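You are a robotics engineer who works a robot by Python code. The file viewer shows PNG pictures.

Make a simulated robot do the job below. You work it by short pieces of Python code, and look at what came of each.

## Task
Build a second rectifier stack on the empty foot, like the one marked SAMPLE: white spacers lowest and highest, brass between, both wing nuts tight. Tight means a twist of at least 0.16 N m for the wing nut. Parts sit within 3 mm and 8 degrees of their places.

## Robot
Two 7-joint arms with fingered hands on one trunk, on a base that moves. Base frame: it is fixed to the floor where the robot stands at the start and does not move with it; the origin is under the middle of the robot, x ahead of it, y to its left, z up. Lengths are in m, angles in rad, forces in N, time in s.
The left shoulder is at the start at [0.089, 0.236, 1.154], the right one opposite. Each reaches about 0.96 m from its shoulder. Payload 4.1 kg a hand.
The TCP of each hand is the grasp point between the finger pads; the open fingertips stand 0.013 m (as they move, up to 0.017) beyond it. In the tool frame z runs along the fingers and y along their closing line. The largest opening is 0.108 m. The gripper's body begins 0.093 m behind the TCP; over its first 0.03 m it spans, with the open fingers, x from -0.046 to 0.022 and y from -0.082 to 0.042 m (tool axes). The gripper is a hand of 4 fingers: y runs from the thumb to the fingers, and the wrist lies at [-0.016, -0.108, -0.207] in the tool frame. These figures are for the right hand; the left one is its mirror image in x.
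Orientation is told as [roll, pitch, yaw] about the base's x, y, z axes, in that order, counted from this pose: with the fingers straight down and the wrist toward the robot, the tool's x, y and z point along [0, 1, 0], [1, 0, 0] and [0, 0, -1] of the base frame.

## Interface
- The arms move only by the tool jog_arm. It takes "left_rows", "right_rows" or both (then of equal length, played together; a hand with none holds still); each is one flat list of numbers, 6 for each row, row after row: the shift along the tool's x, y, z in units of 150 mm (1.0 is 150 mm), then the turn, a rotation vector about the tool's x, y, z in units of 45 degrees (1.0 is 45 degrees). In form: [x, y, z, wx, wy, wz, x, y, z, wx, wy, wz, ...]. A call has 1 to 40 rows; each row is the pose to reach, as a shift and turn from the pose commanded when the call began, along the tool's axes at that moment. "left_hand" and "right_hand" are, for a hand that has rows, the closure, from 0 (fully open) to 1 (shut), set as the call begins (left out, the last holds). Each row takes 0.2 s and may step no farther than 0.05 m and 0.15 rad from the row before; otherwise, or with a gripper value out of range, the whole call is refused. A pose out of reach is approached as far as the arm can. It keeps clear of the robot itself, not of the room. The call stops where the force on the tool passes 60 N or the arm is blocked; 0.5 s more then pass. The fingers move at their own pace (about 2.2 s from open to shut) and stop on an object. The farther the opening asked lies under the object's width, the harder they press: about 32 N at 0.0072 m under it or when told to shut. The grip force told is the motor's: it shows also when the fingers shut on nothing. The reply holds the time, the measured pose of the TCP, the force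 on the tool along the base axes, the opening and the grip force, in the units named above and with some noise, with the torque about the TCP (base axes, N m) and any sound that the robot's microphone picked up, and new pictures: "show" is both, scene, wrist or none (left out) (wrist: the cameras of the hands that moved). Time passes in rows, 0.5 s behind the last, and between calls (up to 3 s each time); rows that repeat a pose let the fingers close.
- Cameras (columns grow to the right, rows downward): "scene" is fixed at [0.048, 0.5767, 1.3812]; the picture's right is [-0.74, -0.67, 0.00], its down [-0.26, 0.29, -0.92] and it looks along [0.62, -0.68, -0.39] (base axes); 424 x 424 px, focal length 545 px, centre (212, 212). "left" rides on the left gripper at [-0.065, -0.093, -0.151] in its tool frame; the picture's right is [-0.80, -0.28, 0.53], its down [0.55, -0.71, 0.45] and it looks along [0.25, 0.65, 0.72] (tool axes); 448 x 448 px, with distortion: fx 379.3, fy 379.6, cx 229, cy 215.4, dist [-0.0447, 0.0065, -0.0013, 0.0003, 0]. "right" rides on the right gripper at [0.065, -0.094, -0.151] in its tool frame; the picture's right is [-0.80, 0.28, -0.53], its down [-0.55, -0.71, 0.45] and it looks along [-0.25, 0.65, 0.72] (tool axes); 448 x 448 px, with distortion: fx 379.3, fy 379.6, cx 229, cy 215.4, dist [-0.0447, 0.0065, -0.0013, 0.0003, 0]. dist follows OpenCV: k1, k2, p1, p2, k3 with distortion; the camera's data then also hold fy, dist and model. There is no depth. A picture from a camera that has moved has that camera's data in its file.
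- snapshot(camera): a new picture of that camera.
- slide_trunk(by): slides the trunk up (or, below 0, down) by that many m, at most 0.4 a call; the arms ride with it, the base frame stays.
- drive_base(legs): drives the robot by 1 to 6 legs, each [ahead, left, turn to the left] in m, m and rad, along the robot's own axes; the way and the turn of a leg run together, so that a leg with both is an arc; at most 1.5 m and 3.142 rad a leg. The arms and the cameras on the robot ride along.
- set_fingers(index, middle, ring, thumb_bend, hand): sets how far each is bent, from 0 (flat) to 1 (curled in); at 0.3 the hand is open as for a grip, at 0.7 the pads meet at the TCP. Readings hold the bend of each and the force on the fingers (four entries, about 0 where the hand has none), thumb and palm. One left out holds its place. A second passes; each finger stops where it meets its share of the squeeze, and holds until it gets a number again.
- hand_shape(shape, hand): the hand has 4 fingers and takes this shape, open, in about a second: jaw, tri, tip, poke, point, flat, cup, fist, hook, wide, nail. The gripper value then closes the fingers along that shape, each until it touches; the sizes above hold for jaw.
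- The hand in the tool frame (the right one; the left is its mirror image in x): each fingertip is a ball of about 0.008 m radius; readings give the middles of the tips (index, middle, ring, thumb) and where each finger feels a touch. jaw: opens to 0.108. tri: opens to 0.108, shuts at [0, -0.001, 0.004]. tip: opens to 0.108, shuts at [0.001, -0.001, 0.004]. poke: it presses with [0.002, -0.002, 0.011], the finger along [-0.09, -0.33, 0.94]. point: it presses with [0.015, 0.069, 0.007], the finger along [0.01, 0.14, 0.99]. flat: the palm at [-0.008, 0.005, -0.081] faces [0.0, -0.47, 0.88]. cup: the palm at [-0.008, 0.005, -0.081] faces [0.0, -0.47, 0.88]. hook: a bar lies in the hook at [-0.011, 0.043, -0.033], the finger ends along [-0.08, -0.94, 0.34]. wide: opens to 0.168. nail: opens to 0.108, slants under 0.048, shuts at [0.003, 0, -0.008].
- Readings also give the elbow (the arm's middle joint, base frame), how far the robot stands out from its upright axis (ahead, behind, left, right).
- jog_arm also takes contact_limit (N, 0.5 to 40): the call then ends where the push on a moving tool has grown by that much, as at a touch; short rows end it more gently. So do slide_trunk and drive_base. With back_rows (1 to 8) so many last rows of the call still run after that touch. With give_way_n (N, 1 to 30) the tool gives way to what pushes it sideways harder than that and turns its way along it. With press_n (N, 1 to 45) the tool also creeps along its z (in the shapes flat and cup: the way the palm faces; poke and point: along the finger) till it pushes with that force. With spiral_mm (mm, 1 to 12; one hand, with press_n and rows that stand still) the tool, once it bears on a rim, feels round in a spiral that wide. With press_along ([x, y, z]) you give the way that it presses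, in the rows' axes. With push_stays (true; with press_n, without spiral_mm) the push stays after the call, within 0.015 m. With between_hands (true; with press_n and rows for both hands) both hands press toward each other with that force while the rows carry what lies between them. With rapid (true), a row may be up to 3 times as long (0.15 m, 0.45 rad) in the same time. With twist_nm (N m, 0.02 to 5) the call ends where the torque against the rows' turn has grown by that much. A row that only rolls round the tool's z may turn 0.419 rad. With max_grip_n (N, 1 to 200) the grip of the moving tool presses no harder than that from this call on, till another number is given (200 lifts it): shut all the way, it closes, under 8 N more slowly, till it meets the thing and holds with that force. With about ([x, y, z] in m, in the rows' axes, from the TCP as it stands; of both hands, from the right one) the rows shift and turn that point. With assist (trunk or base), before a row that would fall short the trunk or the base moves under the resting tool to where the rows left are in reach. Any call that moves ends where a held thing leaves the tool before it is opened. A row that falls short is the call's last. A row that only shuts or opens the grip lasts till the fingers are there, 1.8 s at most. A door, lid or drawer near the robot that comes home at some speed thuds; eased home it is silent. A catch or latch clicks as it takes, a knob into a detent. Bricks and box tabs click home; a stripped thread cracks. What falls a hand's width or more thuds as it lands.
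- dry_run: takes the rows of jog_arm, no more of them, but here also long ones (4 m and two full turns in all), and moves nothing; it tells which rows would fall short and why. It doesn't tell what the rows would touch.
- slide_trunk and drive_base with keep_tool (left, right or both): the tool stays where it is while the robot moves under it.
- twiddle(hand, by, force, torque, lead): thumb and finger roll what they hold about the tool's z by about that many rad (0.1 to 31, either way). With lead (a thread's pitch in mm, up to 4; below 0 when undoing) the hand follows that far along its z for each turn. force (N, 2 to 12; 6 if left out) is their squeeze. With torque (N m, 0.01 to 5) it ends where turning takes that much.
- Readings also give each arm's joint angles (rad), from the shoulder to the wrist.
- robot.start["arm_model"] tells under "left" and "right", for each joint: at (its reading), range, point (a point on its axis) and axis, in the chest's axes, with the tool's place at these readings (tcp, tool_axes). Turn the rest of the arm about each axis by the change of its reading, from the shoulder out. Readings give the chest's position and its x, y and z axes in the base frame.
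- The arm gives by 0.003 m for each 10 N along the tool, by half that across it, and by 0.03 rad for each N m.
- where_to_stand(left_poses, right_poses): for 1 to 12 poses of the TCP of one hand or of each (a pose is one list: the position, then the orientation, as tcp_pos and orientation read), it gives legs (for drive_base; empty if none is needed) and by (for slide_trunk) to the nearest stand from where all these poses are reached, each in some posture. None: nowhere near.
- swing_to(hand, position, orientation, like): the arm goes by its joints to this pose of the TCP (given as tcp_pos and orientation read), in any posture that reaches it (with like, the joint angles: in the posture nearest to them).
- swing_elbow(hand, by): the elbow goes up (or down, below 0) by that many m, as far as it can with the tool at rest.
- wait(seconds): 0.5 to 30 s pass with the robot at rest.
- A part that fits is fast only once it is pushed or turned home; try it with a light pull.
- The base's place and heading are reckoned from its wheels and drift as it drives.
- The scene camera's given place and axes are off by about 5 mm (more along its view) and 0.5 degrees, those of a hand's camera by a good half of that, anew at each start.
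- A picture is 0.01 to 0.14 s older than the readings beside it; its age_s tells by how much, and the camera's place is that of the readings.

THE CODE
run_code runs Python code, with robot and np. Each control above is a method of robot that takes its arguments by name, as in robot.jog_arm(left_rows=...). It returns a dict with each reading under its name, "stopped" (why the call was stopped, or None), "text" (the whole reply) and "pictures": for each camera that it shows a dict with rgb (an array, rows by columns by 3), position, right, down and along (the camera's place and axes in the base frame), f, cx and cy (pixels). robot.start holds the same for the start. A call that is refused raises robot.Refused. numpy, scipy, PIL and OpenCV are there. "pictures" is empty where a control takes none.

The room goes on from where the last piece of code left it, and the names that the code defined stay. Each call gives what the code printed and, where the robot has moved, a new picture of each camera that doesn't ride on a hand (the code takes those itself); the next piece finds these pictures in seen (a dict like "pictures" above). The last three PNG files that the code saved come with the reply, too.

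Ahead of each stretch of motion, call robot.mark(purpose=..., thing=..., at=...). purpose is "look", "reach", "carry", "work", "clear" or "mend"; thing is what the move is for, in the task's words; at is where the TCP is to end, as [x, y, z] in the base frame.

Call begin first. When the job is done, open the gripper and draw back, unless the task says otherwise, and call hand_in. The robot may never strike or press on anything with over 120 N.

Request:
begin()

```text
The code runs in /workdir/runs/start0.
time: 0.0
left_tcp_pos: [0.6114, 0.2849, 1.113]
left_orientation: [0.0, 0.002, 0.001]
left_force: [0.3, 0.2, -1.1]
left_torque: [-0.02, 0.01, 0.02]
left_width: 0.1074
left_finger_force: 0.1
left_shape: jaw
left_bend: [0.3, 0.3, 0.3, 0.3]
left_finger forces: [0.0, 0.0, 0.0, 0.0, 0.0, 0.1]
left_fingertips: [[-0.0087, 0.0613, 0.0046], [0.0101, 0.0613, 0.0049], [0.0286, 0.0617, -0.0006], [0.0069, -0.061, 0.0019]]
left_joint angles: [1.035, 1.134, -0.454, 2.175, 1.162, -1.777, 1.03]
left_elbow: [0.3335, 0.5311, 1.1262]
right_tcp_pos: [0.5285, -0.1889, 1.1256]
right_orientation: [0.0, 0.001, 0.0]
right_force: [0.6, -0.3, 0.5]
right_torque: [-0.01, 0.03, 0.01]
right_width: 0.1076
right_finger_force: 0.1
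right_shape: jaw
right_bend: [0.3, 0.3, 0.3, 0.3]
right_finger forces: [0.0, 0.1, 0.1, 0.1, 0.0, 0.0]
right_fingertips: [[0.0093, 0.0605, 0.0042], [-0.0104, 0.0618, 0.0038], [-0.0271, 0.062, -0.0003], [-0.0065, -0.0611, 0.0016]]
right_joint angles: [1.382, 1.178, -0.67, 2.053, -1.808, 1.752, -2.054]
right_elbow: [0.3519, -0.5118, 1.2197]
trunk travel left (down, up): [-0.65, 0.29]
robot x, y, heading: [0.0016, 0.0028, 0.005]
stands out: [0.693, 0.289, 0.612, 0.588]
chest position: [0.0039, -0.0006, 1.1426]
chest axes: [[1.0, 0.0, -0.004], [0.0, 1.0, -0.0002], [0.004, 0.0002, 1.0]]
at 0 s; pictures: scene
```

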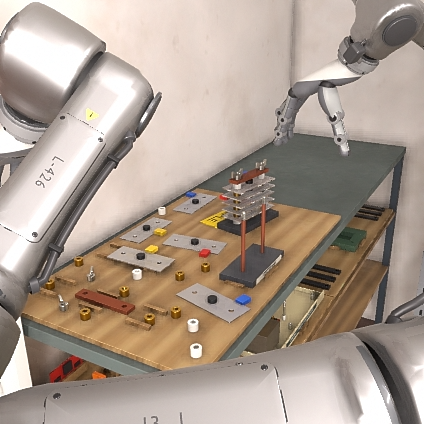

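```python
from PIL import Image
import cv2, json
print(robot.start.keys())
def save(p,name,scale=2,crop=None):
    im=p['rgb']
    im=Image.fromarray(np.asarray(im).astype(np.uint8))
    if crop: im=im.crop(crop)
    im=im.resize((int(im.width*scale),int(im.height*scale)),Image.BICUBIC)
    im.save(name)
S={}
for c in ['scene','left','right']:
    r=robot.snapshot(camera=c)
    p=r['pictures'][c]
    S[c]=p
    print(c,{k:v for k,v in p.items() if k!='rgb'})
save(S['scene'],'scene.png',4,(10,130,330,390))
save(S['left'],'left.png',2)
save(S['right'],'right.png',2)
print(robot.start['arm_model'])
```

```text
dict_keys(['stopped', 'text', 'time', 'left_tcp_pos', 'left_orientation', 'left_force', 'left_torque', 'left_width', 'left_finger_force', 'left_shape', 'left_bend', 'left_finger forces', 'left_fingertips', 'left_joint angles', 'left_elbow', 'right_tcp_pos', 'right_orientation', 'right_force', 'right_torque', 'right_width', 'right_finger_force', 'right_shape', 'right_bend', 'right_finger forces', 'right_fingertips', 'right_joint angles', 'right_elbow', 'trunk travel left (down, up)', 'robot x, y, heading', 'stands out', 'chest position', 'chest axes', 'pictures', 'arm_model'])
scene {'position': array([0.048 , 0.5767, 1.3812]), 'right': array([-0.7432, -0.6691,  0.    ]), 'down': array([-0.2634,  0.2926, -0.9193]), 'along': array([ 0.6151, -0.6832, -0.3937]), 'f': 545.3, 'cx': 212.0, 'cy': 212.0, 'age_s': 0.022}
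left {'position': array([0.5163, 0.2196, 1.2625]), 'right': array([-0.2844, -0.7975, -0.532 ]), 'down': array([-0.706 ,  0.5496, -0.4465]), 'along': array([ 0.6486,  0.2486, -0.7194]), 'f': 379.3, 'cx': 229.0, 'cy': 215.4, 'fy': 379.6, 'dist': array([-0.0447,  0.0065, -0.0013,  0.0003,  0.    ]), 'model': 'radial', 'age_s': 0.039}
right {'position': array([ 0.436 , -0.1244,  1.2766]), 'right': array([ 0.2825, -0.7978,  0.5328]), 'down': array([-0.7051, -0.5492, -0.4486]), 'along': array([ 0.6505, -0.249 , -0.7175]), 'f': 379.3, 'cx': 229.0, 'cy': 215.4, 'fy': 379.6, 'dist': array([-0.0447,  0.0065, -0.0013,  0.0003,  0.    ]), 'model': 'radial', 'age_s': 0.016}
{'left': {'at': [1.03515, 1.13411, -0.45396, 2.17468, 1.16274, -1.77622, 1.02957], 'range': [[-1.15192, 2.96706], [-0.40143, 2.56563], [-2.56563, 2.56563], [0.03491, 2.51327], [-2.86234, 2.86234], [-2.00713, 2.00713], [-3.00197, 3.00197]], 'point': [[0.0654, 0.1654, 0.0006], [0.0841, 0.2359, 0.0109], [0.1505, 0.3288, -0.0013], [0.3287, 0.5311, -0.0142], [0.3862, 0.4552, 0.0414], [0.4929, 0.3006, 0.1804], [0.5263, 0.3006, 0.1367]], 'axis': [[0.0012, -0.9553, -0.2957], [0.5072, -0.2543, 0.8235], [-0.5781, -0.809, 0.1062], [0.352, -0.3647, -0.862], [-0.2777, 0.8388, -0.4683], [-0.6808, -0.5158, -0.5201], [-0.6069, -0.0004, 0.7948]], 'slides': [False, False, False, False, False, False, False], 'tcp': [0.6025, 0.2844, -0.0258], 'tool_axes': [[-0.0008, 1.0, -0.0001], [1.0, 0.0008, 0.0064], [0.0064, -0.0001, -1.0]]}, 'right': {'at': [1.38195, 1.17792, -0.66951, 2.05268, -1.80886, 1.75231, -2.05443], 'range': [[-1.15192, 2.96706], [-0.40143, 2.56563], [-2.56563, 2.56563], [0.03491, 2.51327], [-2.86234, 2.86234], [-2.00713, 2.00713], [-3.00197, 3.00197]], 'point': [[0.0654, -0.1659, 0.0005], [0.0867, -0.2343, 0.0175], [0.1587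, -0.3228, 0.0307], [0.3461, -0.511, 0.0785], [0.3994, -0.4321, 0.134], [0.4105, -0.2063, 0.1935], [0.4439, -0.2063, 0.1498]], 'axis': [[-0.0012, -0.9554, 0.2953], [-0.184, -0.2901, -0.9392], [0.6269, -0.7706, 0.1152], [-0.4795, -0.265, 0.8366], [0.2536, 0.8708, 0.4212], [-0.7033, 0.4649, -0.5377], [0.6074, 0.0001, -0.7944]], 'slides': [False, False, False, False, False, False, False], 'tcp': [0.5202, -0.1901, -0.0127], 'tool_axes': [[-0.0001, 1.0, 0.0], [1.0, 0.0001, 0.007], [0.007, 0.0, -1.0]]}}
at 0 s; pictures: scene.png, left.png, right.png
```

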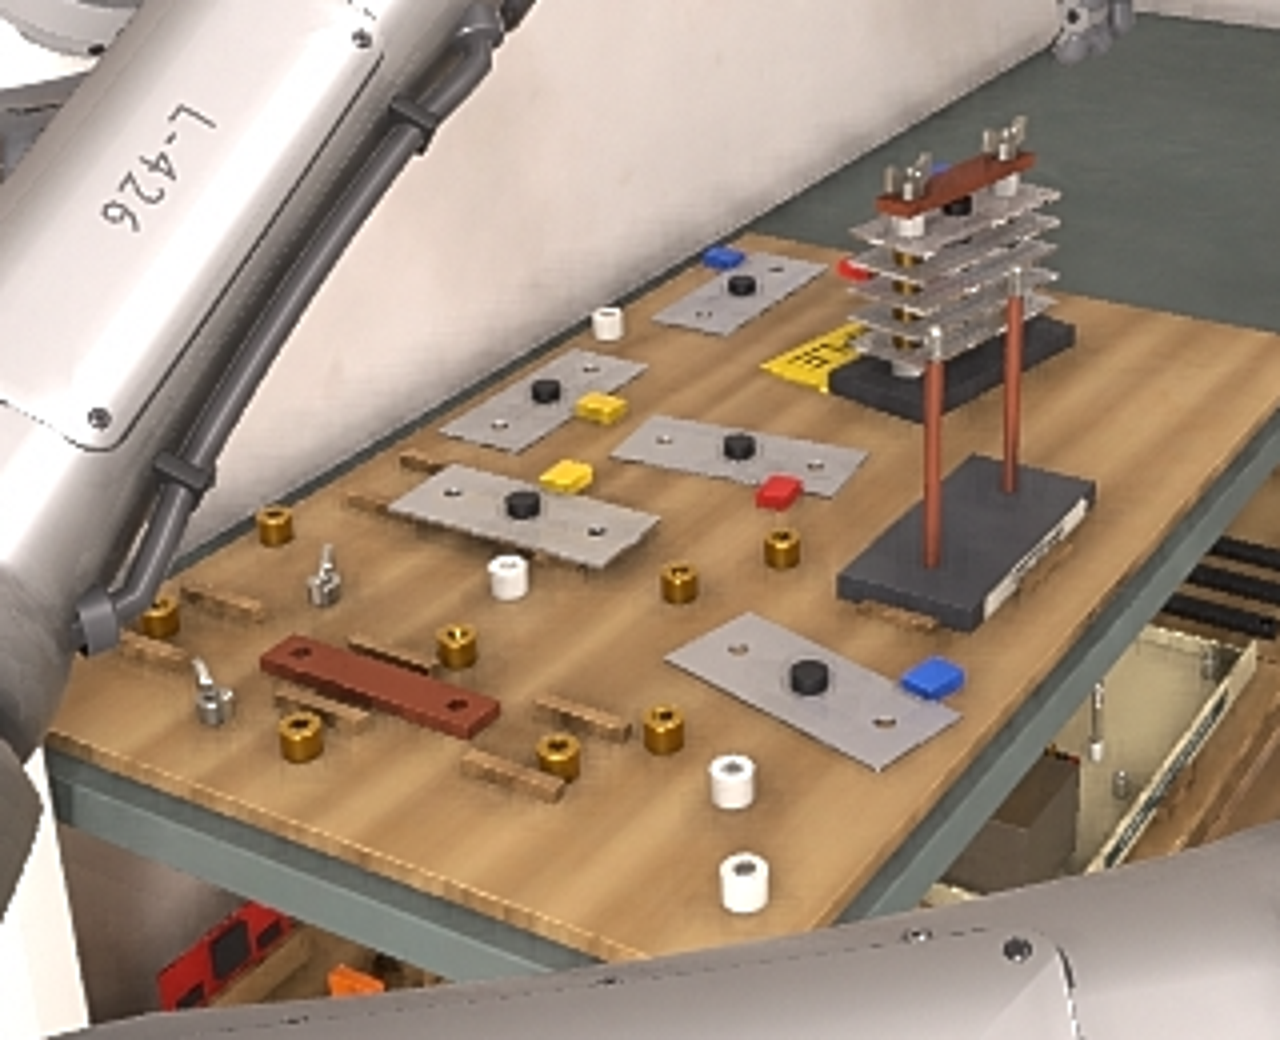

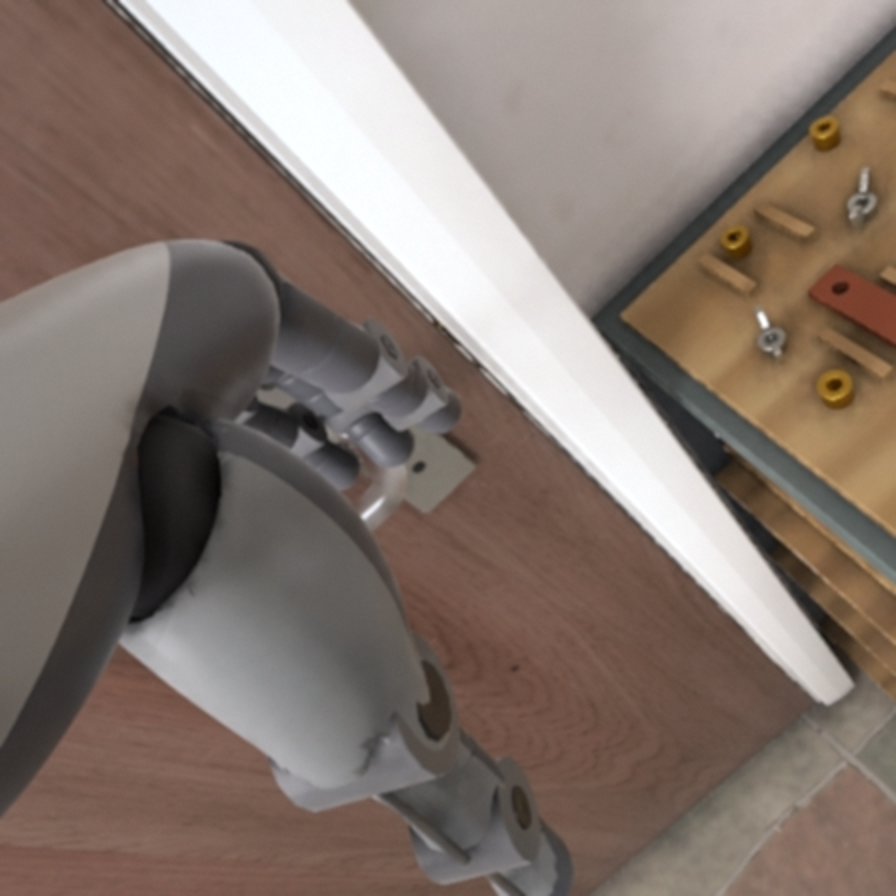

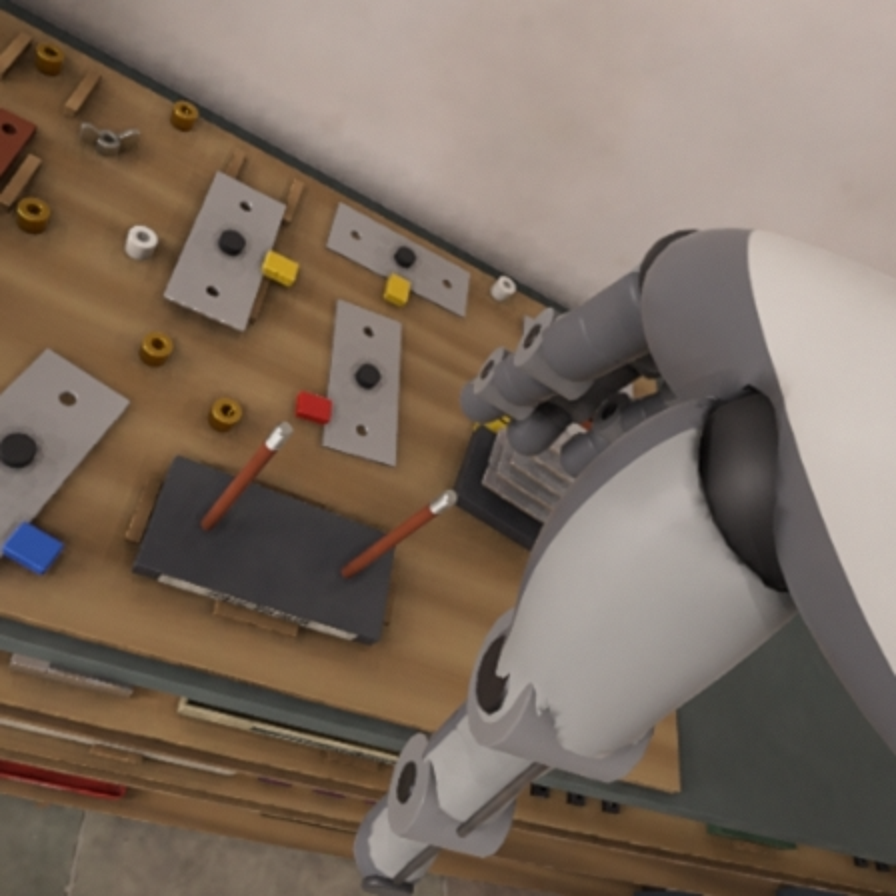

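```python
def snap(c,n=6):
    ps=[robot.snapshot(camera=c)['pictures'][c] for _ in range(n)]
    p=dict(ps[-1]); p['rgb']=np.mean([np.asarray(q['rgb'],float) for q in ps],0)
    for k in ['position','right','down','along']:
        p[k]=np.mean([q[k] for q in ps],0)
    return p
def save(p,name,scale=2,crop=None,grid=0,gain=1.0):
    im=np.clip(np.asarray(p['rgb'],float)*gain,0,255).astype(np.uint8)
    if crop is None: crop=(0,0,im.shape[1],im.shape[0])
    x0,y0,x1,y1=crop
    im=cv2.resize(im[y0:y1,x0:x1],None,fx=scale,fy=scale,interpolation=cv2.INTER_CUBIC)
    im=np.ascontiguousarray(im)
    if grid:
        for x in range((x0//grid+1)*grid,x1,grid):
            X=int((x-x0+0.5)*scale); cv2.line(im,(X,0),(X,8),(0,255,255),1); cv2.putText(im,str(x),(X-12,20),0,0.4,(0,255,255),1)
        for y in range((y0//grid+1)*grid,y1,grid):
            Y=int((y-y0+0.5)*scale); cv2.line(im,(0,Y),(8,Y),(0,255,255),1); cv2.putText(im,str(y),(10,Y+4),0,0.4,(0,255,255),1)
    Image.fromarray(im).save(name)
S0={c:snap(c,10) for c in ['scene','left','right']}
save(S0['scene'],'a.png',10,(190,150,300,250),10)
save(S0['scene'],'b.png',8,(190,220,310,330),10)
save(S0['right'],'c.png',5,(40,170,300,350),20)
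```

```text
at 0 s; pictures: a.png, b.png, c.png
```

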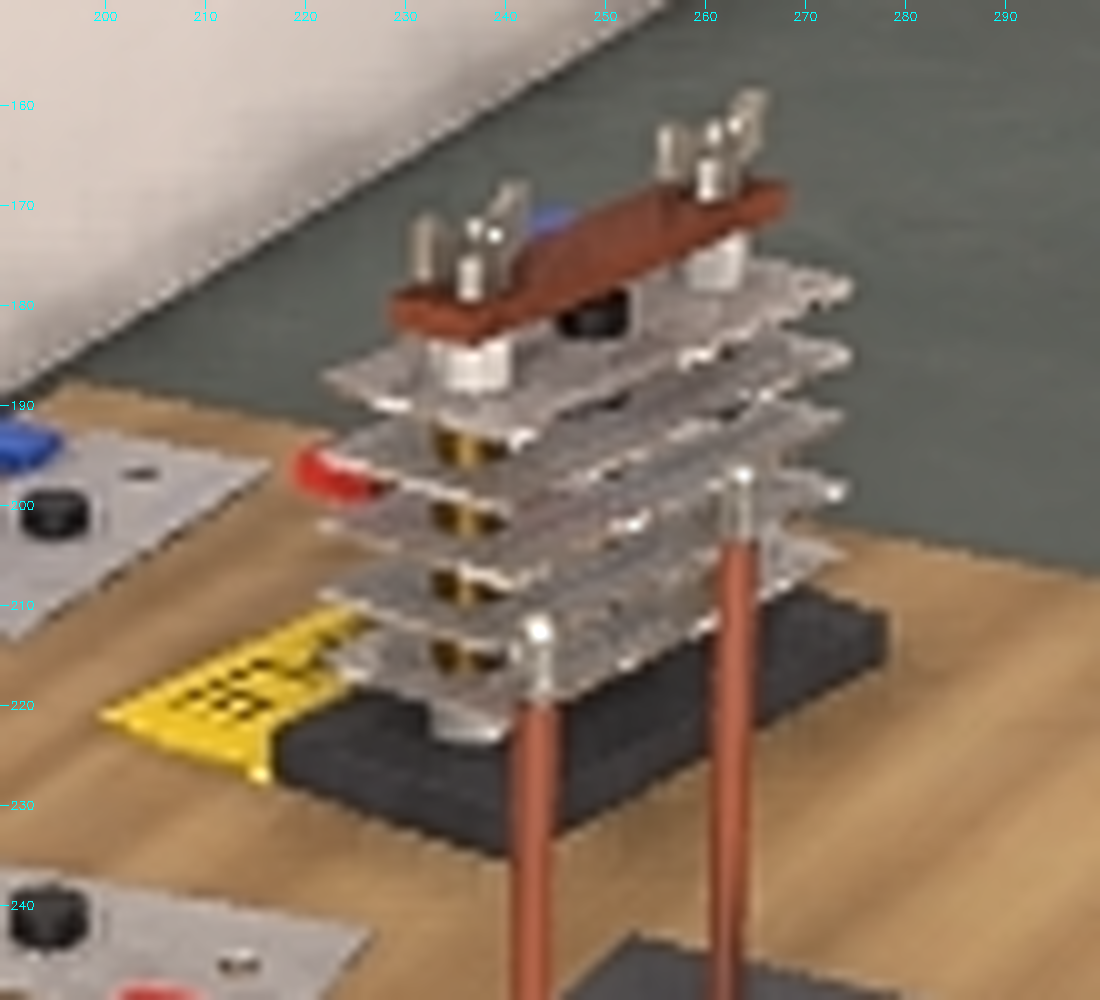

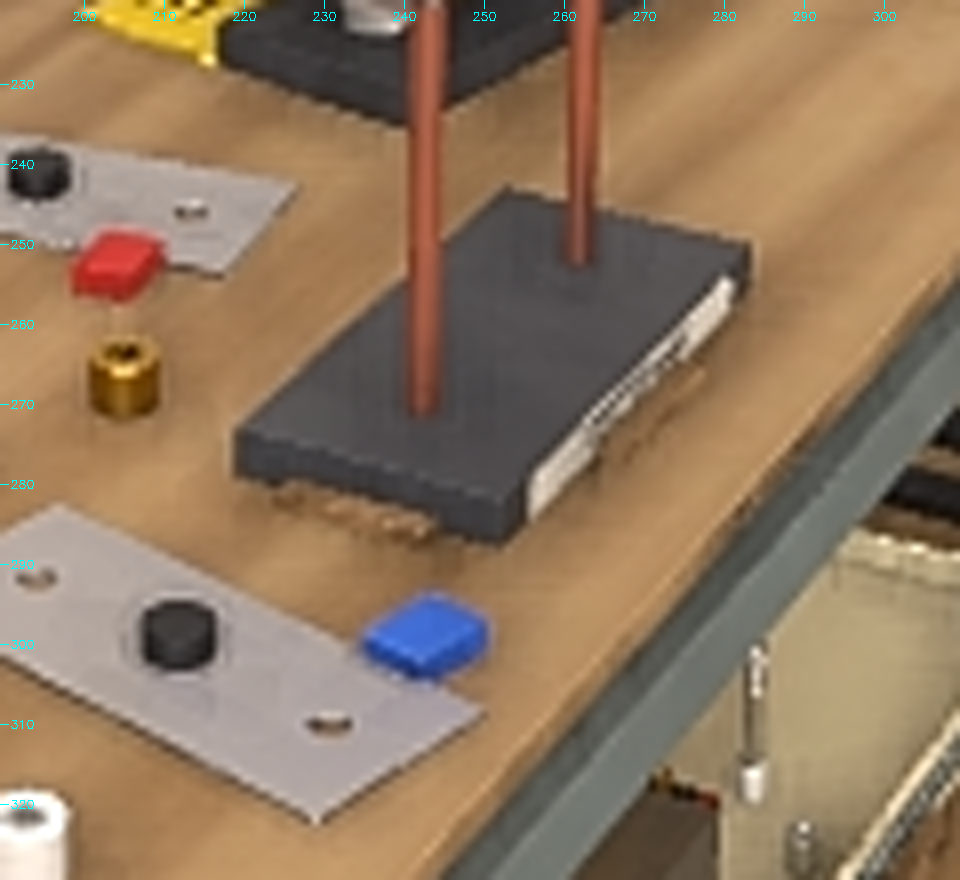

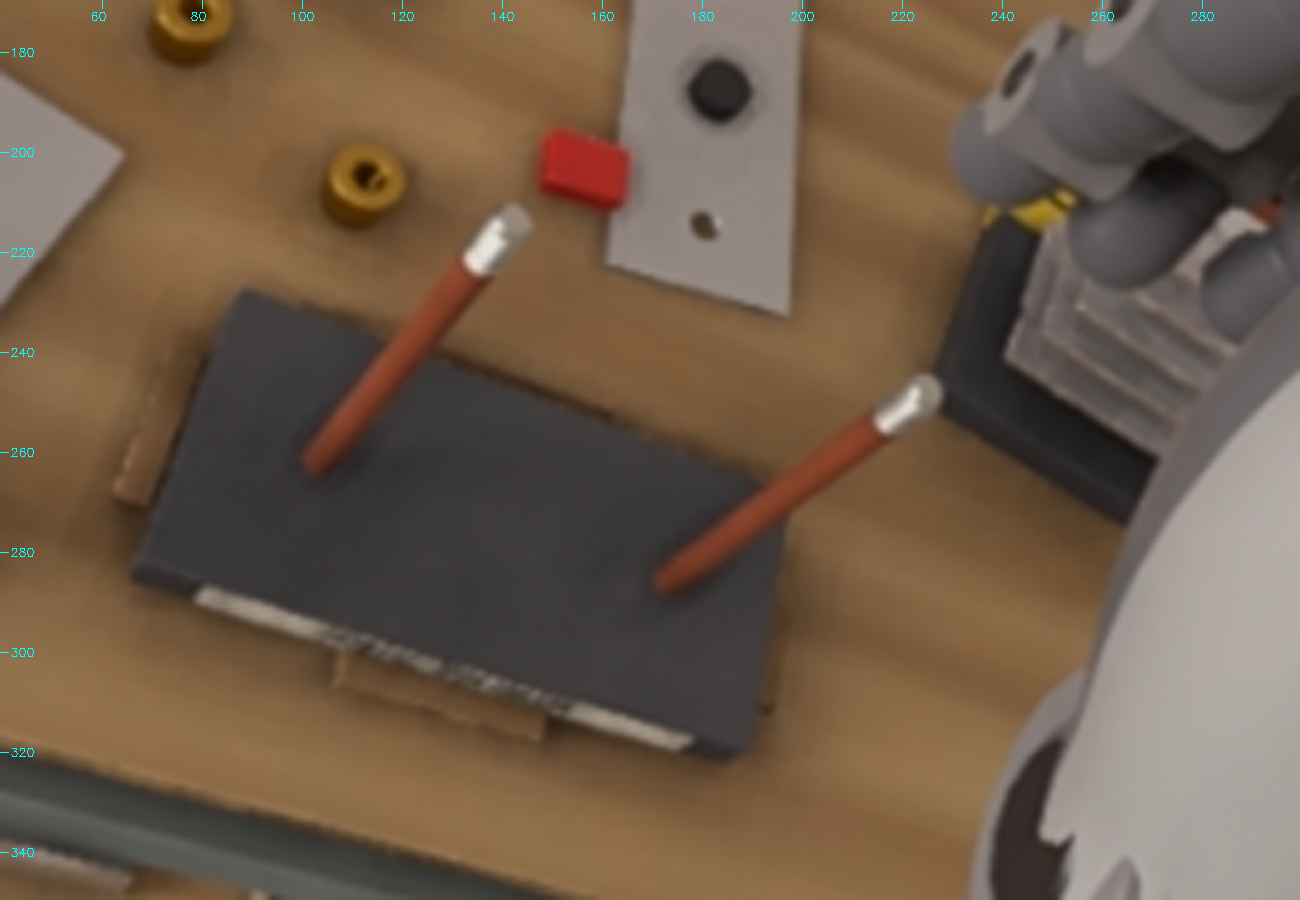

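```python
def Kd(p):
    K=np.array([[p['f'],0,p['cx']],[0,p.get('fy',p['f']),p['cy']],[0,0,1.]])
    d=np.asarray(p.get('dist',np.zeros(5)),float)
    return K,d
def Rc(p):
    R=np.array([p['right'],p['down'],p['along']],float)
    U,_,Vt=np.linalg.svd(R); return U@Vt
def ray(p,uv):
    K,d=Kd(p)
    n=cv2.undistortPoints(np.array([[uv]],float),K,d).ravel()
    v=Rc(p).T@np.array([n[0],n[1],1.]); return np.array(p['position'],float),v/np.linalg.norm(v)
def proj(p,X):
    K,d=Kd(p); X=np.atleast_2d(np.array(X,float))
    Y=(X-p['position'])@Rc(p).T
    uv,_=cv2.projectPoints(Y,np.zeros(3),np.zeros(3),K,d); uv=uv.reshape(-1,2)
    return uv if len(uv)>1 else uv[0]
def onz(p,uv,z):
    o,v=ray(p,uv); return o+v*(z-o[2])/v[2]
def tri(*obs):
    A=np.zeros((3,3));b=np.zeros(3)
    for p,uv in obs:
        o,v=ray(p,uv); M=np.eye(3)-np.outer(v,v); A+=M;b+=M@o
    X=np.linalg.solve(A,b)
    return X,[np.round(proj(p,X)-uv,1) for p,uv in obs]
np.set_printoptions(precision=4,suppress=True,linewidth=160)
sc,ri,le=S0['scene'],S0['right'],S0['left']
for n,a,b in [('rodL top',(243.3,212),(142,214)),('rodR top',(263.8,196.8),(224,248.5)),('rodL base',(242.5,270.7),(102.6,262)),('rodR base',(262,252),(173,285.5)),
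 ('red hole',(213.3,246),(180.5,214.5)),('red button',(194.4,239.7),(183.7,187.3)),('brass',(205.2,263.6),(113,204.6)),('foot c1',(218.8,273.6),(88,227)),('foot c',(283.3,250),(188.5,318.5))]:
    print(n,*tri((sc,a),(ri,b)))
save(sc,'a.png',7,(20,240,190,370),10)
save(sc,'b.png',8,(100,180,240,290),10)
save(ri,'c.png',5,(0,10,270,200),20)
```

```text
rodL top [ 0.6304 -0.1483  0.988 ] [array([-3. , -2.2]), array([-1.9,  7.5])]
rodR top [ 0.6482 -0.2337  0.9884] [array([-3.1, -2.1]), array([-1.5,  7.4])]
rodL base [ 0.6311 -0.1487  0.8635] [array([-3.7, -2. ]), array([-1.3,  7. ])]
rodR base [ 0.6511 -0.2362  0.8638] [array([-3.8, -1.9]), array([-1. ,  7.2])]
red hole [ 0.7564 -0.2044  0.8555] [array([-3.1, -2.4]), array([-1.5,  5.8])]
red button [ 0.7958 -0.1883  0.8634] [array([-2.6, -2.3]), array([-1.5,  5. ])]
brass [ 0.7036 -0.1216  0.8649] [array([-3.3, -2.4]), array([-1.6,  6.3])]
foot c1 [ 0.6604 -0.1129  0.8618] [array([-3.5, -2.3]), array([-1.6,  6.8])]
foot c [ 0.6234 -0.2715  0.8639] [array([-4.2, -1.6]), array([-0.7,  8. ])]
at 0 s; pictures: a.png, b.png, c.png
```

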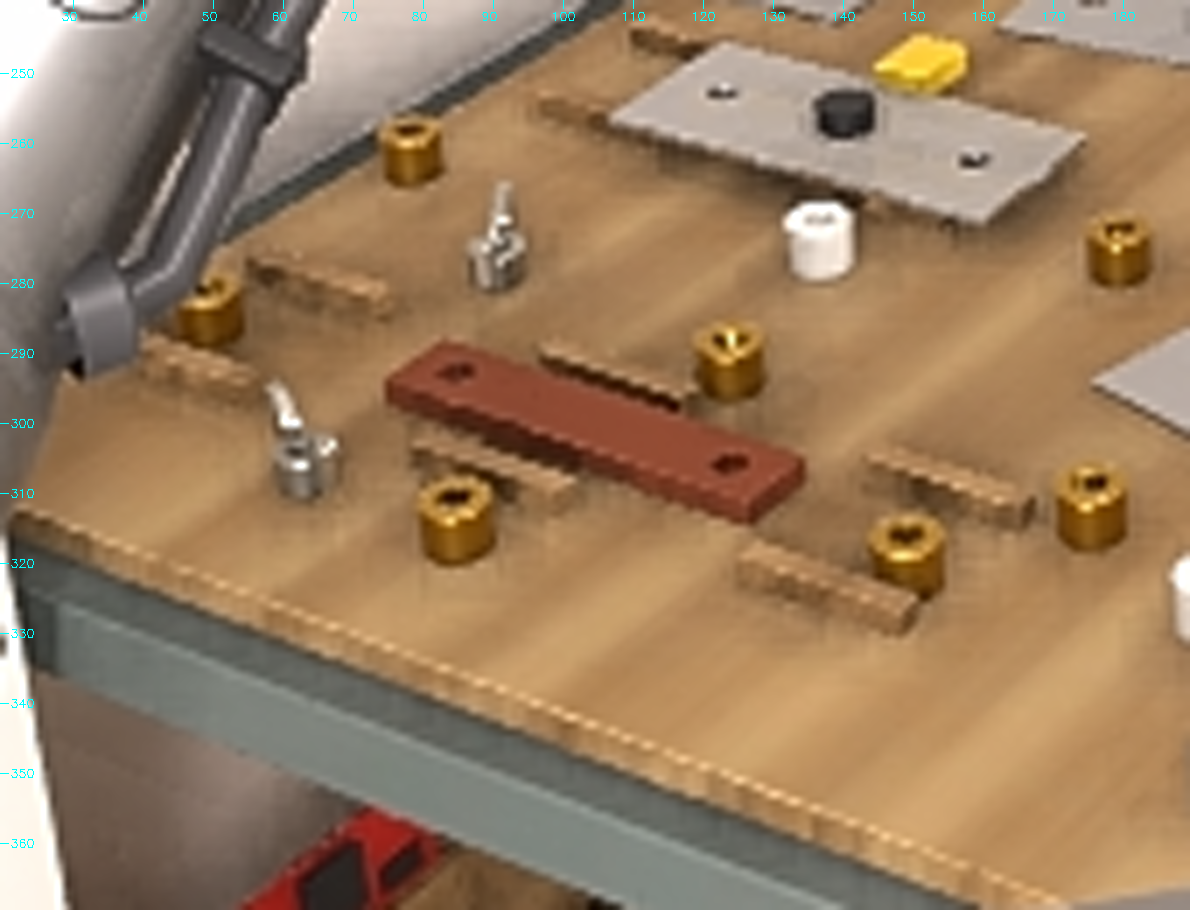

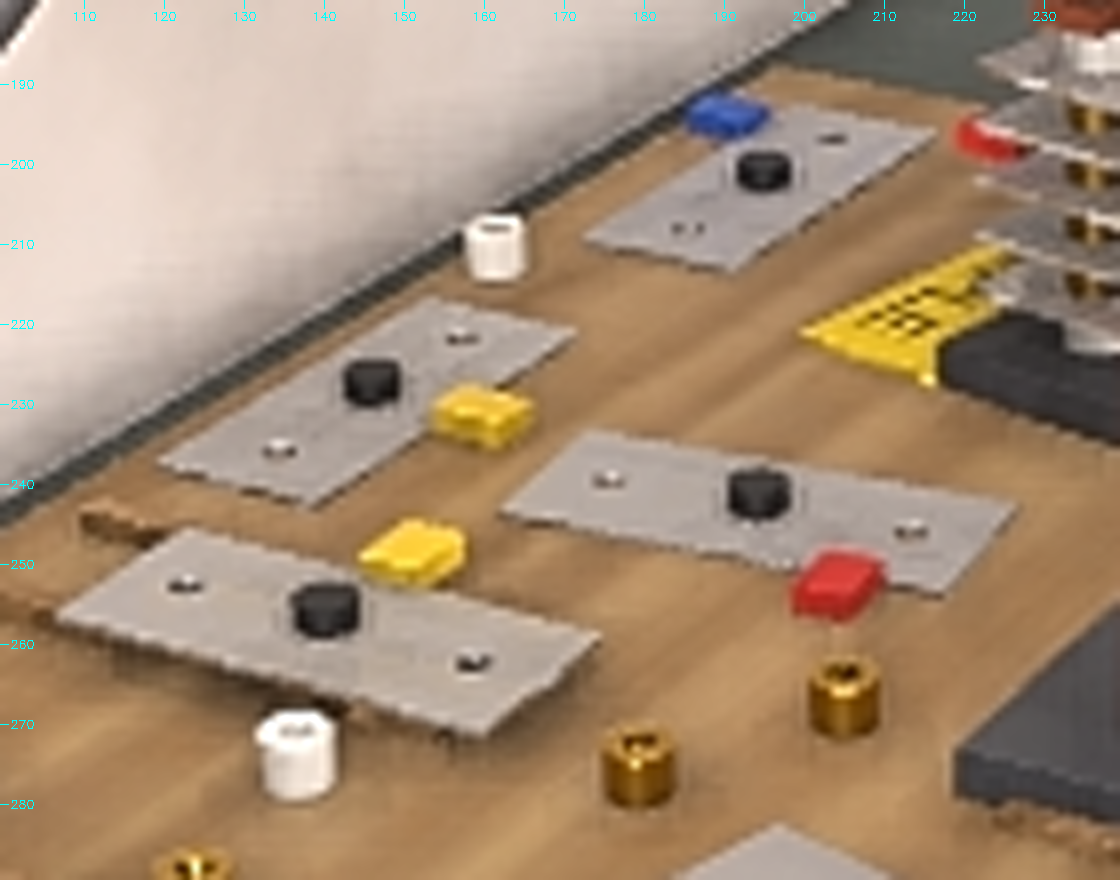

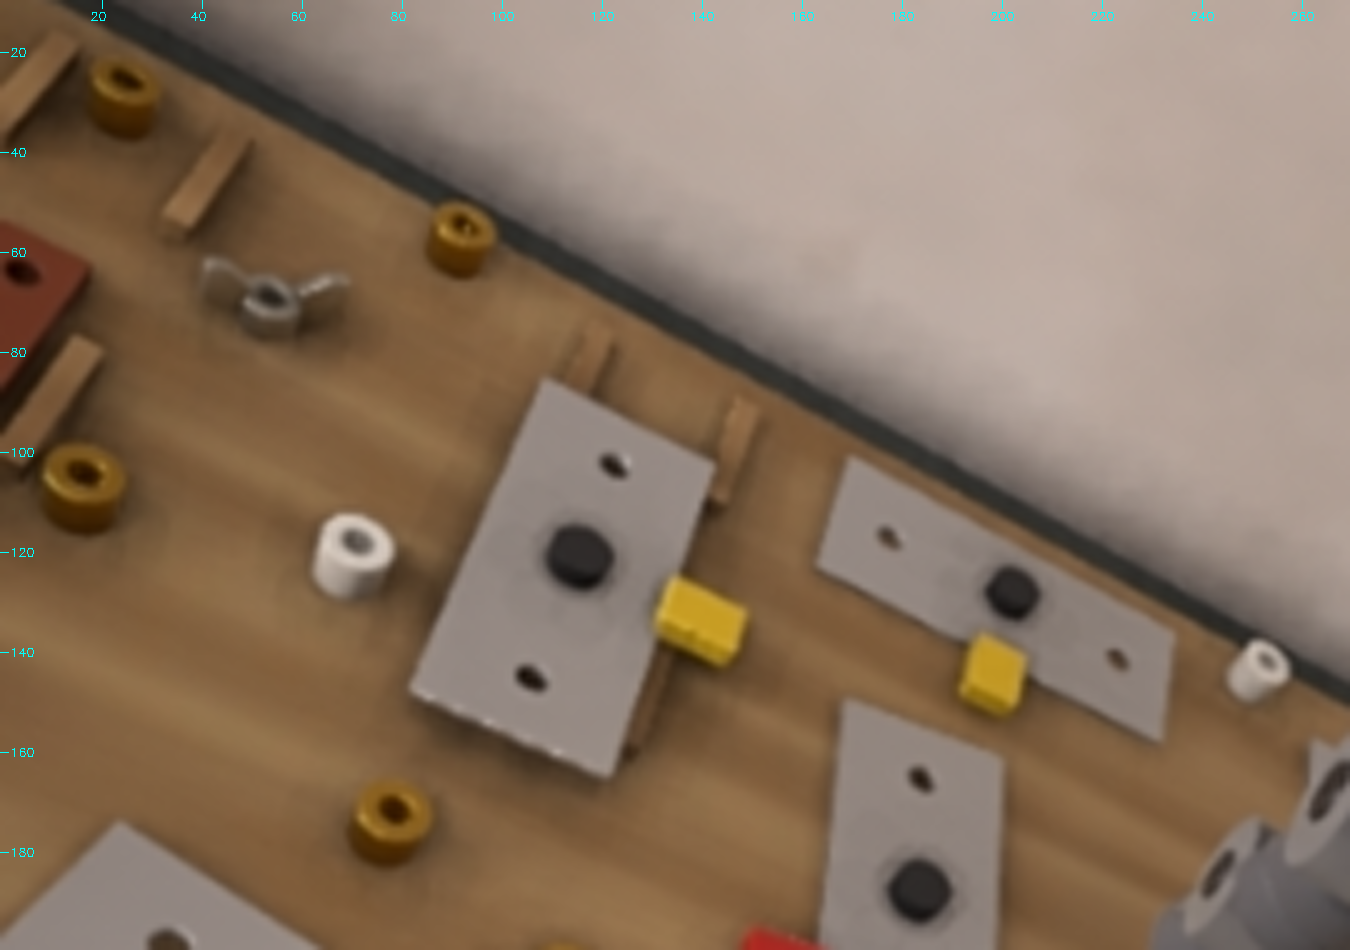

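```python
save(le,'a.png',7,(290,20,448,230),10)
save(sc,'b.png',8,(150,270,270,380),10)
save(ri,'c.png',5,(0,160,130,340),20)
```

```text
at 0 s; pictures: a.png, b.png, c.png
```

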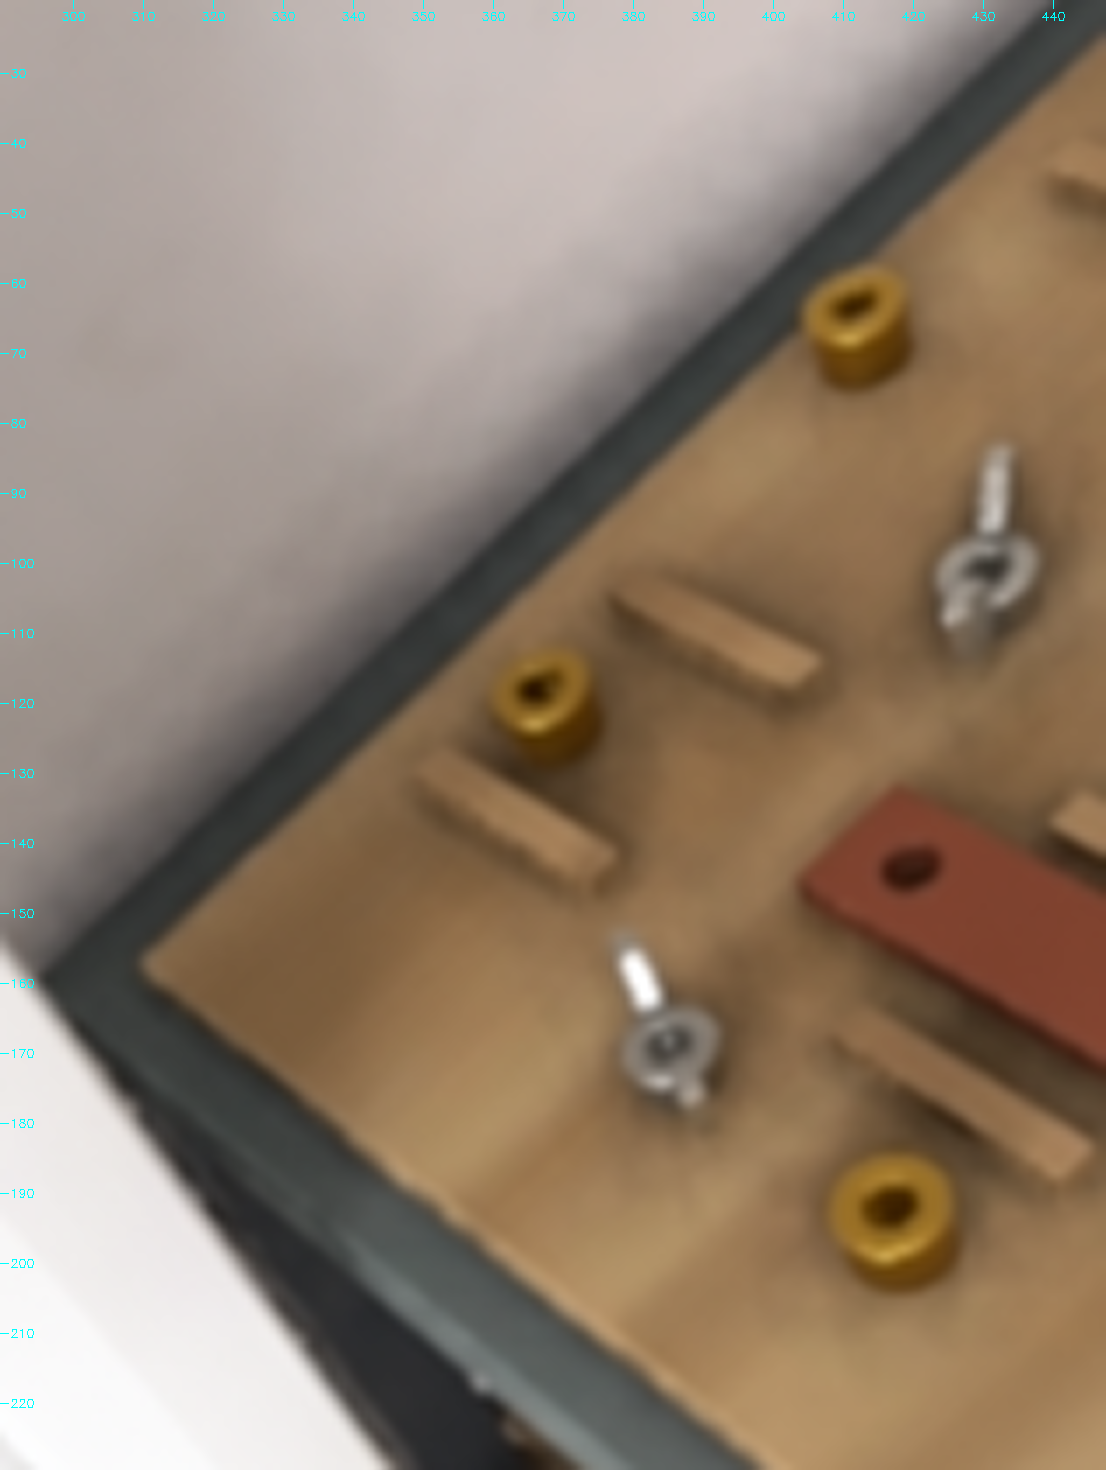

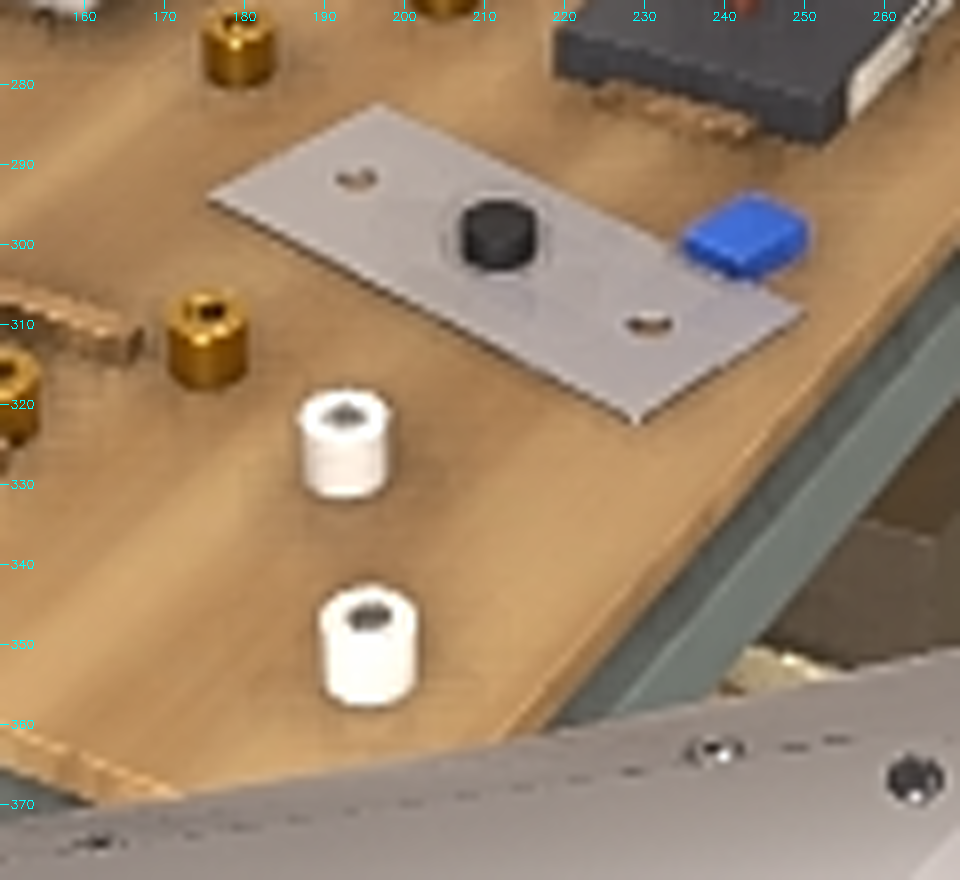

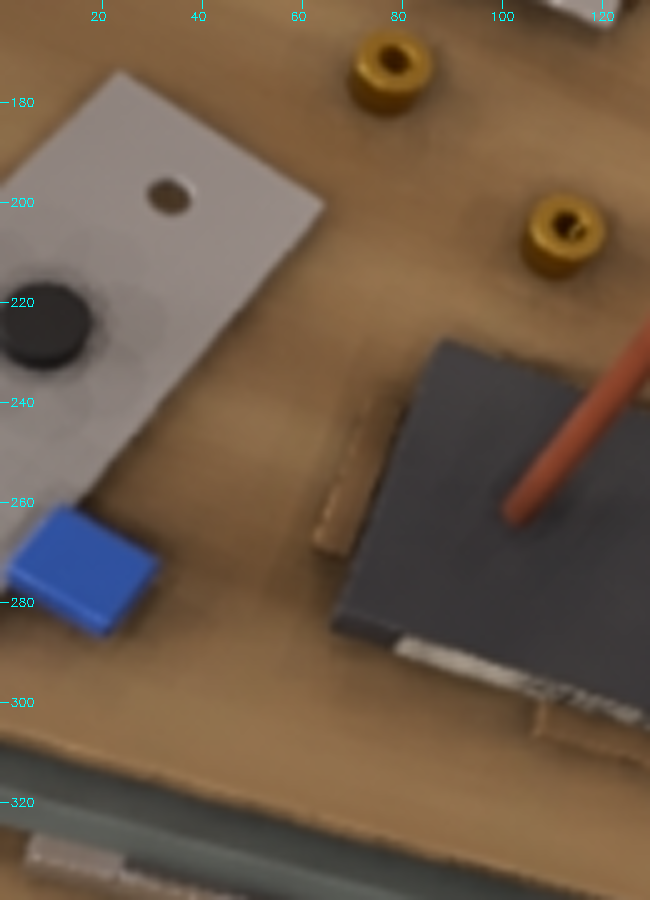

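```python
from scipy.optimize import least_squares
from scipy.spatial.transform import Rotation as Rot
OBS=[]  # (picture key, point name, uv, sigma)
PIC={'s0':dict(sc,cam='scene'),'r0':dict(ri,cam='right'),'l0':dict(le,cam='left')}
def add(k,d,s=0.5):
    for n,uv in d.items(): OBS.append((k,n,np.array(uv,float),s))
add('s0',dict(B1=(78.2,258.2),B2=(49.5,280.8),W1=(90.5,274.8),W2=(62.4,303.8),barF=(84.6,292.5),barN=(123.6,305.8),B3=(123.9,287.8),B4=(84.8,310.5),B5=(149.1,315.6),B6=(175.6,308.5),B7=(179.5,272.4),B8=(205.2,263.6),
 Wh1=(136.6,270.8),Y1a=(122.6,252.6),Y1b=(158.6,262.4),Y1c1=(106.2,256.6),Y1c2=(160.5,271.4),Y1c3=(174.8,259.1),Y1c4=(123.4,245.4),
 Y2a=(134.5,235.9),Y2b=(157.3,221.8),Y2c1=(119,237.4),Y2c2=(138.5,242.9),Y2c3=(172,220.6),Y2c4=(153.8,216.6),
 Ra=(175.6,239.5),Rb=(213.4,245.9),Rc1=(161.9,243.6),Rc2=(173.3,233.3),Rc3=(226.9,243),Rc4=(217.5,254),Wh2=(161.4,208),Bl2a=(185.5,208.1),Bl2b=(203.5,196.8),
 Bl1a=(194,291.8),Bl1b=(230.8,310),Bl1c1=(197,282.1),Bl1c2=(175.1,294),Wh3=(192.6,321.3),Wh4=(195.6,346.4),
 rodLt=(243.3,212),rodRt=(263.8,196.8),rodLb=(242.5,270.7),rodRb=(262,252),footBL=(218.8,273.6),footFR=(283.3,250)))
add('r0',dict(B2=(24.3,25.5),B1=(92.1,54.7),W1=(53.7,68.9),barF=(3.7,63.9),B3=(16.3,103.9),Wh1=(70.9,117.7),B7=(78.1,171.5),B8=(113,204.6),
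 Y1a=(122.3,102.5),Y1b=(105.9,145.3),Y1c1=(108.5,84.9),Y1c2=(81.5,147.9),Y1c3=(121.7,165.1),Y1c4=(142.7,102.1),
 Y2a=(177.3,117.1),Y2b=(223.1,141.3),Y2c1=(169.1,100.7),Y2c2=(162.9,122.9),Y2c3=(231.9,157.9),Y2c4=(234.7,136.1),Wh2=(252.7,141.7),
 Ra=(183.7,165.1),Rb=(180.5,214.5),Rc1=(168.3,148.9),Rc2=(200.3,161.5),Rc3=(197.7,232.7),Rc4=(160.9,222.3),Bl1a=(33.3,198.7),Bl1c1=(64.7,200.3),Bl1c2=(23.5,173.5),
 rodLt=(142,214),rodRt=(224,248.5),rodLb=(102.6,262),rodRb=(173,285.5),footBL=(88,227),footFR=(188.5,318.5)))
add('l0',dict(B1=(411.6,63.1),B2=(366.8,118.1),W1=(430.5,100.9),W2=(385.4,168.9),barF=(419.6,143.5),B4=(416.8,191.9)))
CAL={c:np.zeros(6) for c in ['scene','left','right']}
def corr(p,e=None):
    if e is None: e=CAL[p['cam']]
    R=Rc(p); q=dict(p)
    q['position']=np.array(p['position'])+R.T@e[:3]
    R2=Rot.from_rotvec(e[3:]).as_matrix()@R
    q['right'],q['down'],q['along']=R2
    return q
from collections import Counter
def ba():
    cnt=Counter(o[1] for o in OBS); names=[n for n in cnt if cnt[n]>1]
    X0=np.array([tri(*[(corr(PIC[k]),uv) for k,m,uv,s in OBS if m==n])[0] for n in names])
    cams=['scene','left','right']; sig={'scene':[.005,.005,.008,.009,.009,.009],'left':[.003,.003,.004,.005,.005,.005],'right':[.003,.003,.004,.005,.005,.005]}
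    def f(x):
        E={c:x[6*i:6*i+6] for i,c in enumerate(cams)}; X=dict(zip(names,x[18:].reshape(-1,3))); r=[]
        for k,p in PIC.items():
            ob=[o for o in OBS if o[0]==k and o[1] in X]
            if not ob: continue
            uv=np.atleast_2d(proj(corr(p,E[p['cam']]),[X[o[1]] for o in ob]))
            r.append(((uv-np.array([o[2] for o in ob]))/np.array([o[3] for o in ob])[:,None]).ravel())
        for c in cams: r.append(E[c]/sig[c])
        flat=[X[n][2] for n in names if n[:2] in('Y2','Ra','Rb','Rc','Bl')]
        r.append((np.array(flat)-np.mean(flat))/0.0005)
        fl=[X[n][2] for n in names if n[0]=='B' and n[1].isdigit()]
        r.append((np.array(fl)-np.mean(fl))/0.0005)
        return np.concatenate(r)
    s=least_squares(f,np.concatenate([CAL[c] for c in cams]+[X0.ravel()]),x_scale=0.01)
    for i,c in enumerate(cams): CAL[c]=s.x[6*i:6*i+6]
    print('rms',np.sqrt(np.mean(s.fun**2)),CAL)
    return dict(zip(names,s.x[18:].reshape(-1,3)))
P=ba()
for n,x in P.items(): print(n,x)
for a,b in [('Ra','Rb'),('Y1a','Y1b'),('Y2a','Y2b'),('rodLt','rodRt'),('rodLb','rodRb'),('Rc1','Rc2'),('Rc2','Rc3'),('Bl1c1','Bl1c2')]: print(a,b,np.linalg.norm(P[a]-P[b]))
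```

```text
rms 0.3099474390442093 {'scene': array([-0.0007,  0.0012,  0.0008, -0.0036,  0.0114, -0.0043]), 'left': array([-0.0002, -0.0018,  0.0015, -0.0007,  0.0011,  0.0009]), 'right': array([-0.0009,  0.0012, -0.0026,  0.0038,  0.0022, -0.0001])}
B1 [0.9204 0.0359 0.8613]
B2 [0.8844 0.1261 0.8613]
W1 [0.8515 0.0562 0.8567]
W2 [0.8031 0.1505 0.8562]
barF [0.8074 0.1012 0.8551]
B3 [0.7585 0.049  0.8614]
B4 [0.7497 0.1418 0.8614]
B7 [ 0.7238 -0.0602  0.8613]
B8 [ 0.7103 -0.1183  0.8614]
Wh1 [ 0.7905 -0.0086  0.8614]
Y1a [ 0.8765 -0.0435  0.8578]
Y1b [ 0.7887 -0.065   0.8573]
Y1c1 [ 0.891  -0.0114  0.8566]
Y1c2 [ 0.7612 -0.0437  0.8567]
Y1c3 [ 0.7757 -0.0976  0.8567]
Y1c4 [ 0.9026 -0.0659  0.8585]
Y2a [ 0.9334 -0.1224  0.8499]
Y2b [ 0.9537 -0.2102  0.8499]
Y2c1 [ 0.955  -0.0957  0.8498]
Y2c2 [ 0.9016 -0.1084  0.8496]
Y2c3 [ 0.9318 -0.2375  0.8499]
Y2c4 [ 0.9843 -0.2253  0.85  ]
Ra [ 0.8505 -0.1716  0.8499]
Rb [ 0.7658 -0.2031  0.85  ]
Rc1 [ 0.8597 -0.1384  0.8498]
Rc2 [ 0.8787 -0.1917  0.8498]
Rc3 [ 0.7556 -0.237   0.8497]
Rc4 [ 0.7358 -0.1836  0.8497]
Wh2 [ 0.9893 -0.2572  0.8614]
Bl1a [ 0.665  -0.0399  0.8499]
Bl1c1 [ 0.6853 -0.0684  0.85  ]
Bl1c2 [ 0.6866 -0.0124  0.8498]
rodLt [ 0.6367 -0.1459  0.9848]
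rodRt [ 0.6559 -0.2333  0.9843]
rodLb [ 0.6358 -0.1452  0.8616]
rodRb [ 0.6568 -0.2335  0.8614]
footBL [ 0.6657 -0.1092  0.8594]
footFR [ 0.6285 -0.2684  0.8625]
Ra Rb 0.09035237642328202
Y1a Y1b 0.09035663869948303
Y2a Y2b 0.0901462288432593
rodLt rodRt 0.0895684472493683
rodLb rodRb 0.09076069728044897
Rc1 Rc2 0.05651634977389839
Rc2 Rc3 0.13113999772111642
Bl1c1 Bl1c2 0.05600257988088558
at 0 s; pictures: none, as the robot has not moved
```

```python
s0=corr(PIC['s0']); r0=corr(PIC['r0']); l0=corr(PIC['l0'])
for n,uv,z in [('B5',(149.1,315.6),.8614),('B6',(175.6,308.5),.8614),('Wh3',(192.6,321.3),.8614),('Wh4',(195.6,346.4),.8614),('barN',(123.6,305.8),.8551),('Bl1b',(230.8,310),.85),('Bl2a',(185.5,208.1),.85),('Bl2b',(203.5,196.8),.85)]:
    P[n]=onz(s0,uv,z); print(n,P[n])
print('board',onz(l0,(309.2,157.2),.848),onz(s0,(196,188),.848),onz(s0,(340,215),.848),onz(s0,(214,361),.848),onz(r0,(340,395),.848),onz(r0,(0,306),.848))
print('wall/bench edge',onz(l0,(295,159),.838),onz(l0,(435,20),.838),onz(r0,(260,143),.838))
# sample foot top corners
for uv in [(216.8,223),(240,230),(278,211.5),(269,208)]: print('sfoot',onz(s0,uv,.8614))
print('sfoot r',onz(r0,(227.5,245),.8614),onz(r0,(239,214),.8614))
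print('tag',onz(s0,(200,221),.848),onz(s0,(215.5,227),.848))
c=onz(s0,(236,222),.8614); print('white low',c)
for z in np.arange(.86,1.0,.005): print(round(z,3),proj(s0,[c[0],c[1],z]))
for n,X in [('spacer',P['B6'])]: print(np.linalg.norm(X-s0['position'])/545, 'm/px')
```

```text
B5 [0.6555 0.0781 0.8614]
B6 [0.6378 0.0333 0.8614]
Wh3 [0.5891 0.0412 0.8614]
Wh4 [0.5386 0.0862 0.8614]
barN [0.7194 0.0817 0.8551]
Bl1b [ 0.5753 -0.0397  0.85  ]
Bl2a [ 0.9638 -0.3156  0.85  ]
Bl2b [ 0.9834 -0.4029  0.85  ]
board [0.8978 0.2168 0.848 ] [ 1.0489 -0.4418  0.848 ] [ 0.6509 -0.5385  0.848 ] [0.5054 0.0807 0.848 ] [ 0.6495 -0.5381  0.848 ] [ 0.5446 -0.0834  0.848 ]
wall/bench edge [0.9204 0.2353 0.838 ] [ 0.989  -0.0438  0.838 ] [ 1.0313 -0.2796  0.838 ]
sfoot [ 0.8254 -0.2807  0.8614]
sfoot [ 0.7603 -0.2866  0.8614]
sfoot [ 0.7595 -0.4301  0.8614]
sfoot [ 0.7893 -0.4334  0.8614]
sfoot r [ 0.7578 -0.2824  0.8614] [ 0.8212 -0.2821  0.8614]
tag [ 0.8837 -0.2848  0.848 ] [ 0.8324 -0.2838  0.848 ]
white low [ 0.7956 -0.3145  0.8614]
0.86 [235.9948 222.5481]
0.865 [236.0135 220.5886]
0.87 [236.0322 218.623 ]
0.875 [236.051  216.6515]
0.88 [236.0699 214.6738]
0.885 [236.0888 212.69  ]
0.89 [236.1077 210.7001]
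0.895 [236.1268 208.704 ]
0.9 [236.1459 206.7017]
0.905 [236.165  204.6932]
0.91 [236.1842 202.6784]
0.915 [236.2035 200.6573]
0.92 [236.2228 198.6299]
0.925 [236.2422 196.5962]
0.93 [236.2617 194.5561]
0.935 [236.2812 192.5096]
0.94 [236.3007 190.4567]
0.945 [236.3204 188.3973]
0.95 [236.3401 186.3313]
0.955 [236.3598 184.2589]
0.96 [236.3797 182.1799]
0.965 [236.3995 180.0943]
0.97 [236.4195 178.0021]
0.975 [236.4395 175.9033]
0.98 [236.4596 173.7977]
0.985 [236.4797 171.6855]
0.99 [236.4999 169.5665]
0.995 [236.5202 167.4407]
1.0 [236.5405 165.3081]
0.0017515799884893614 m/px
at 0 s; pictures: none, as the robot has not moved
```

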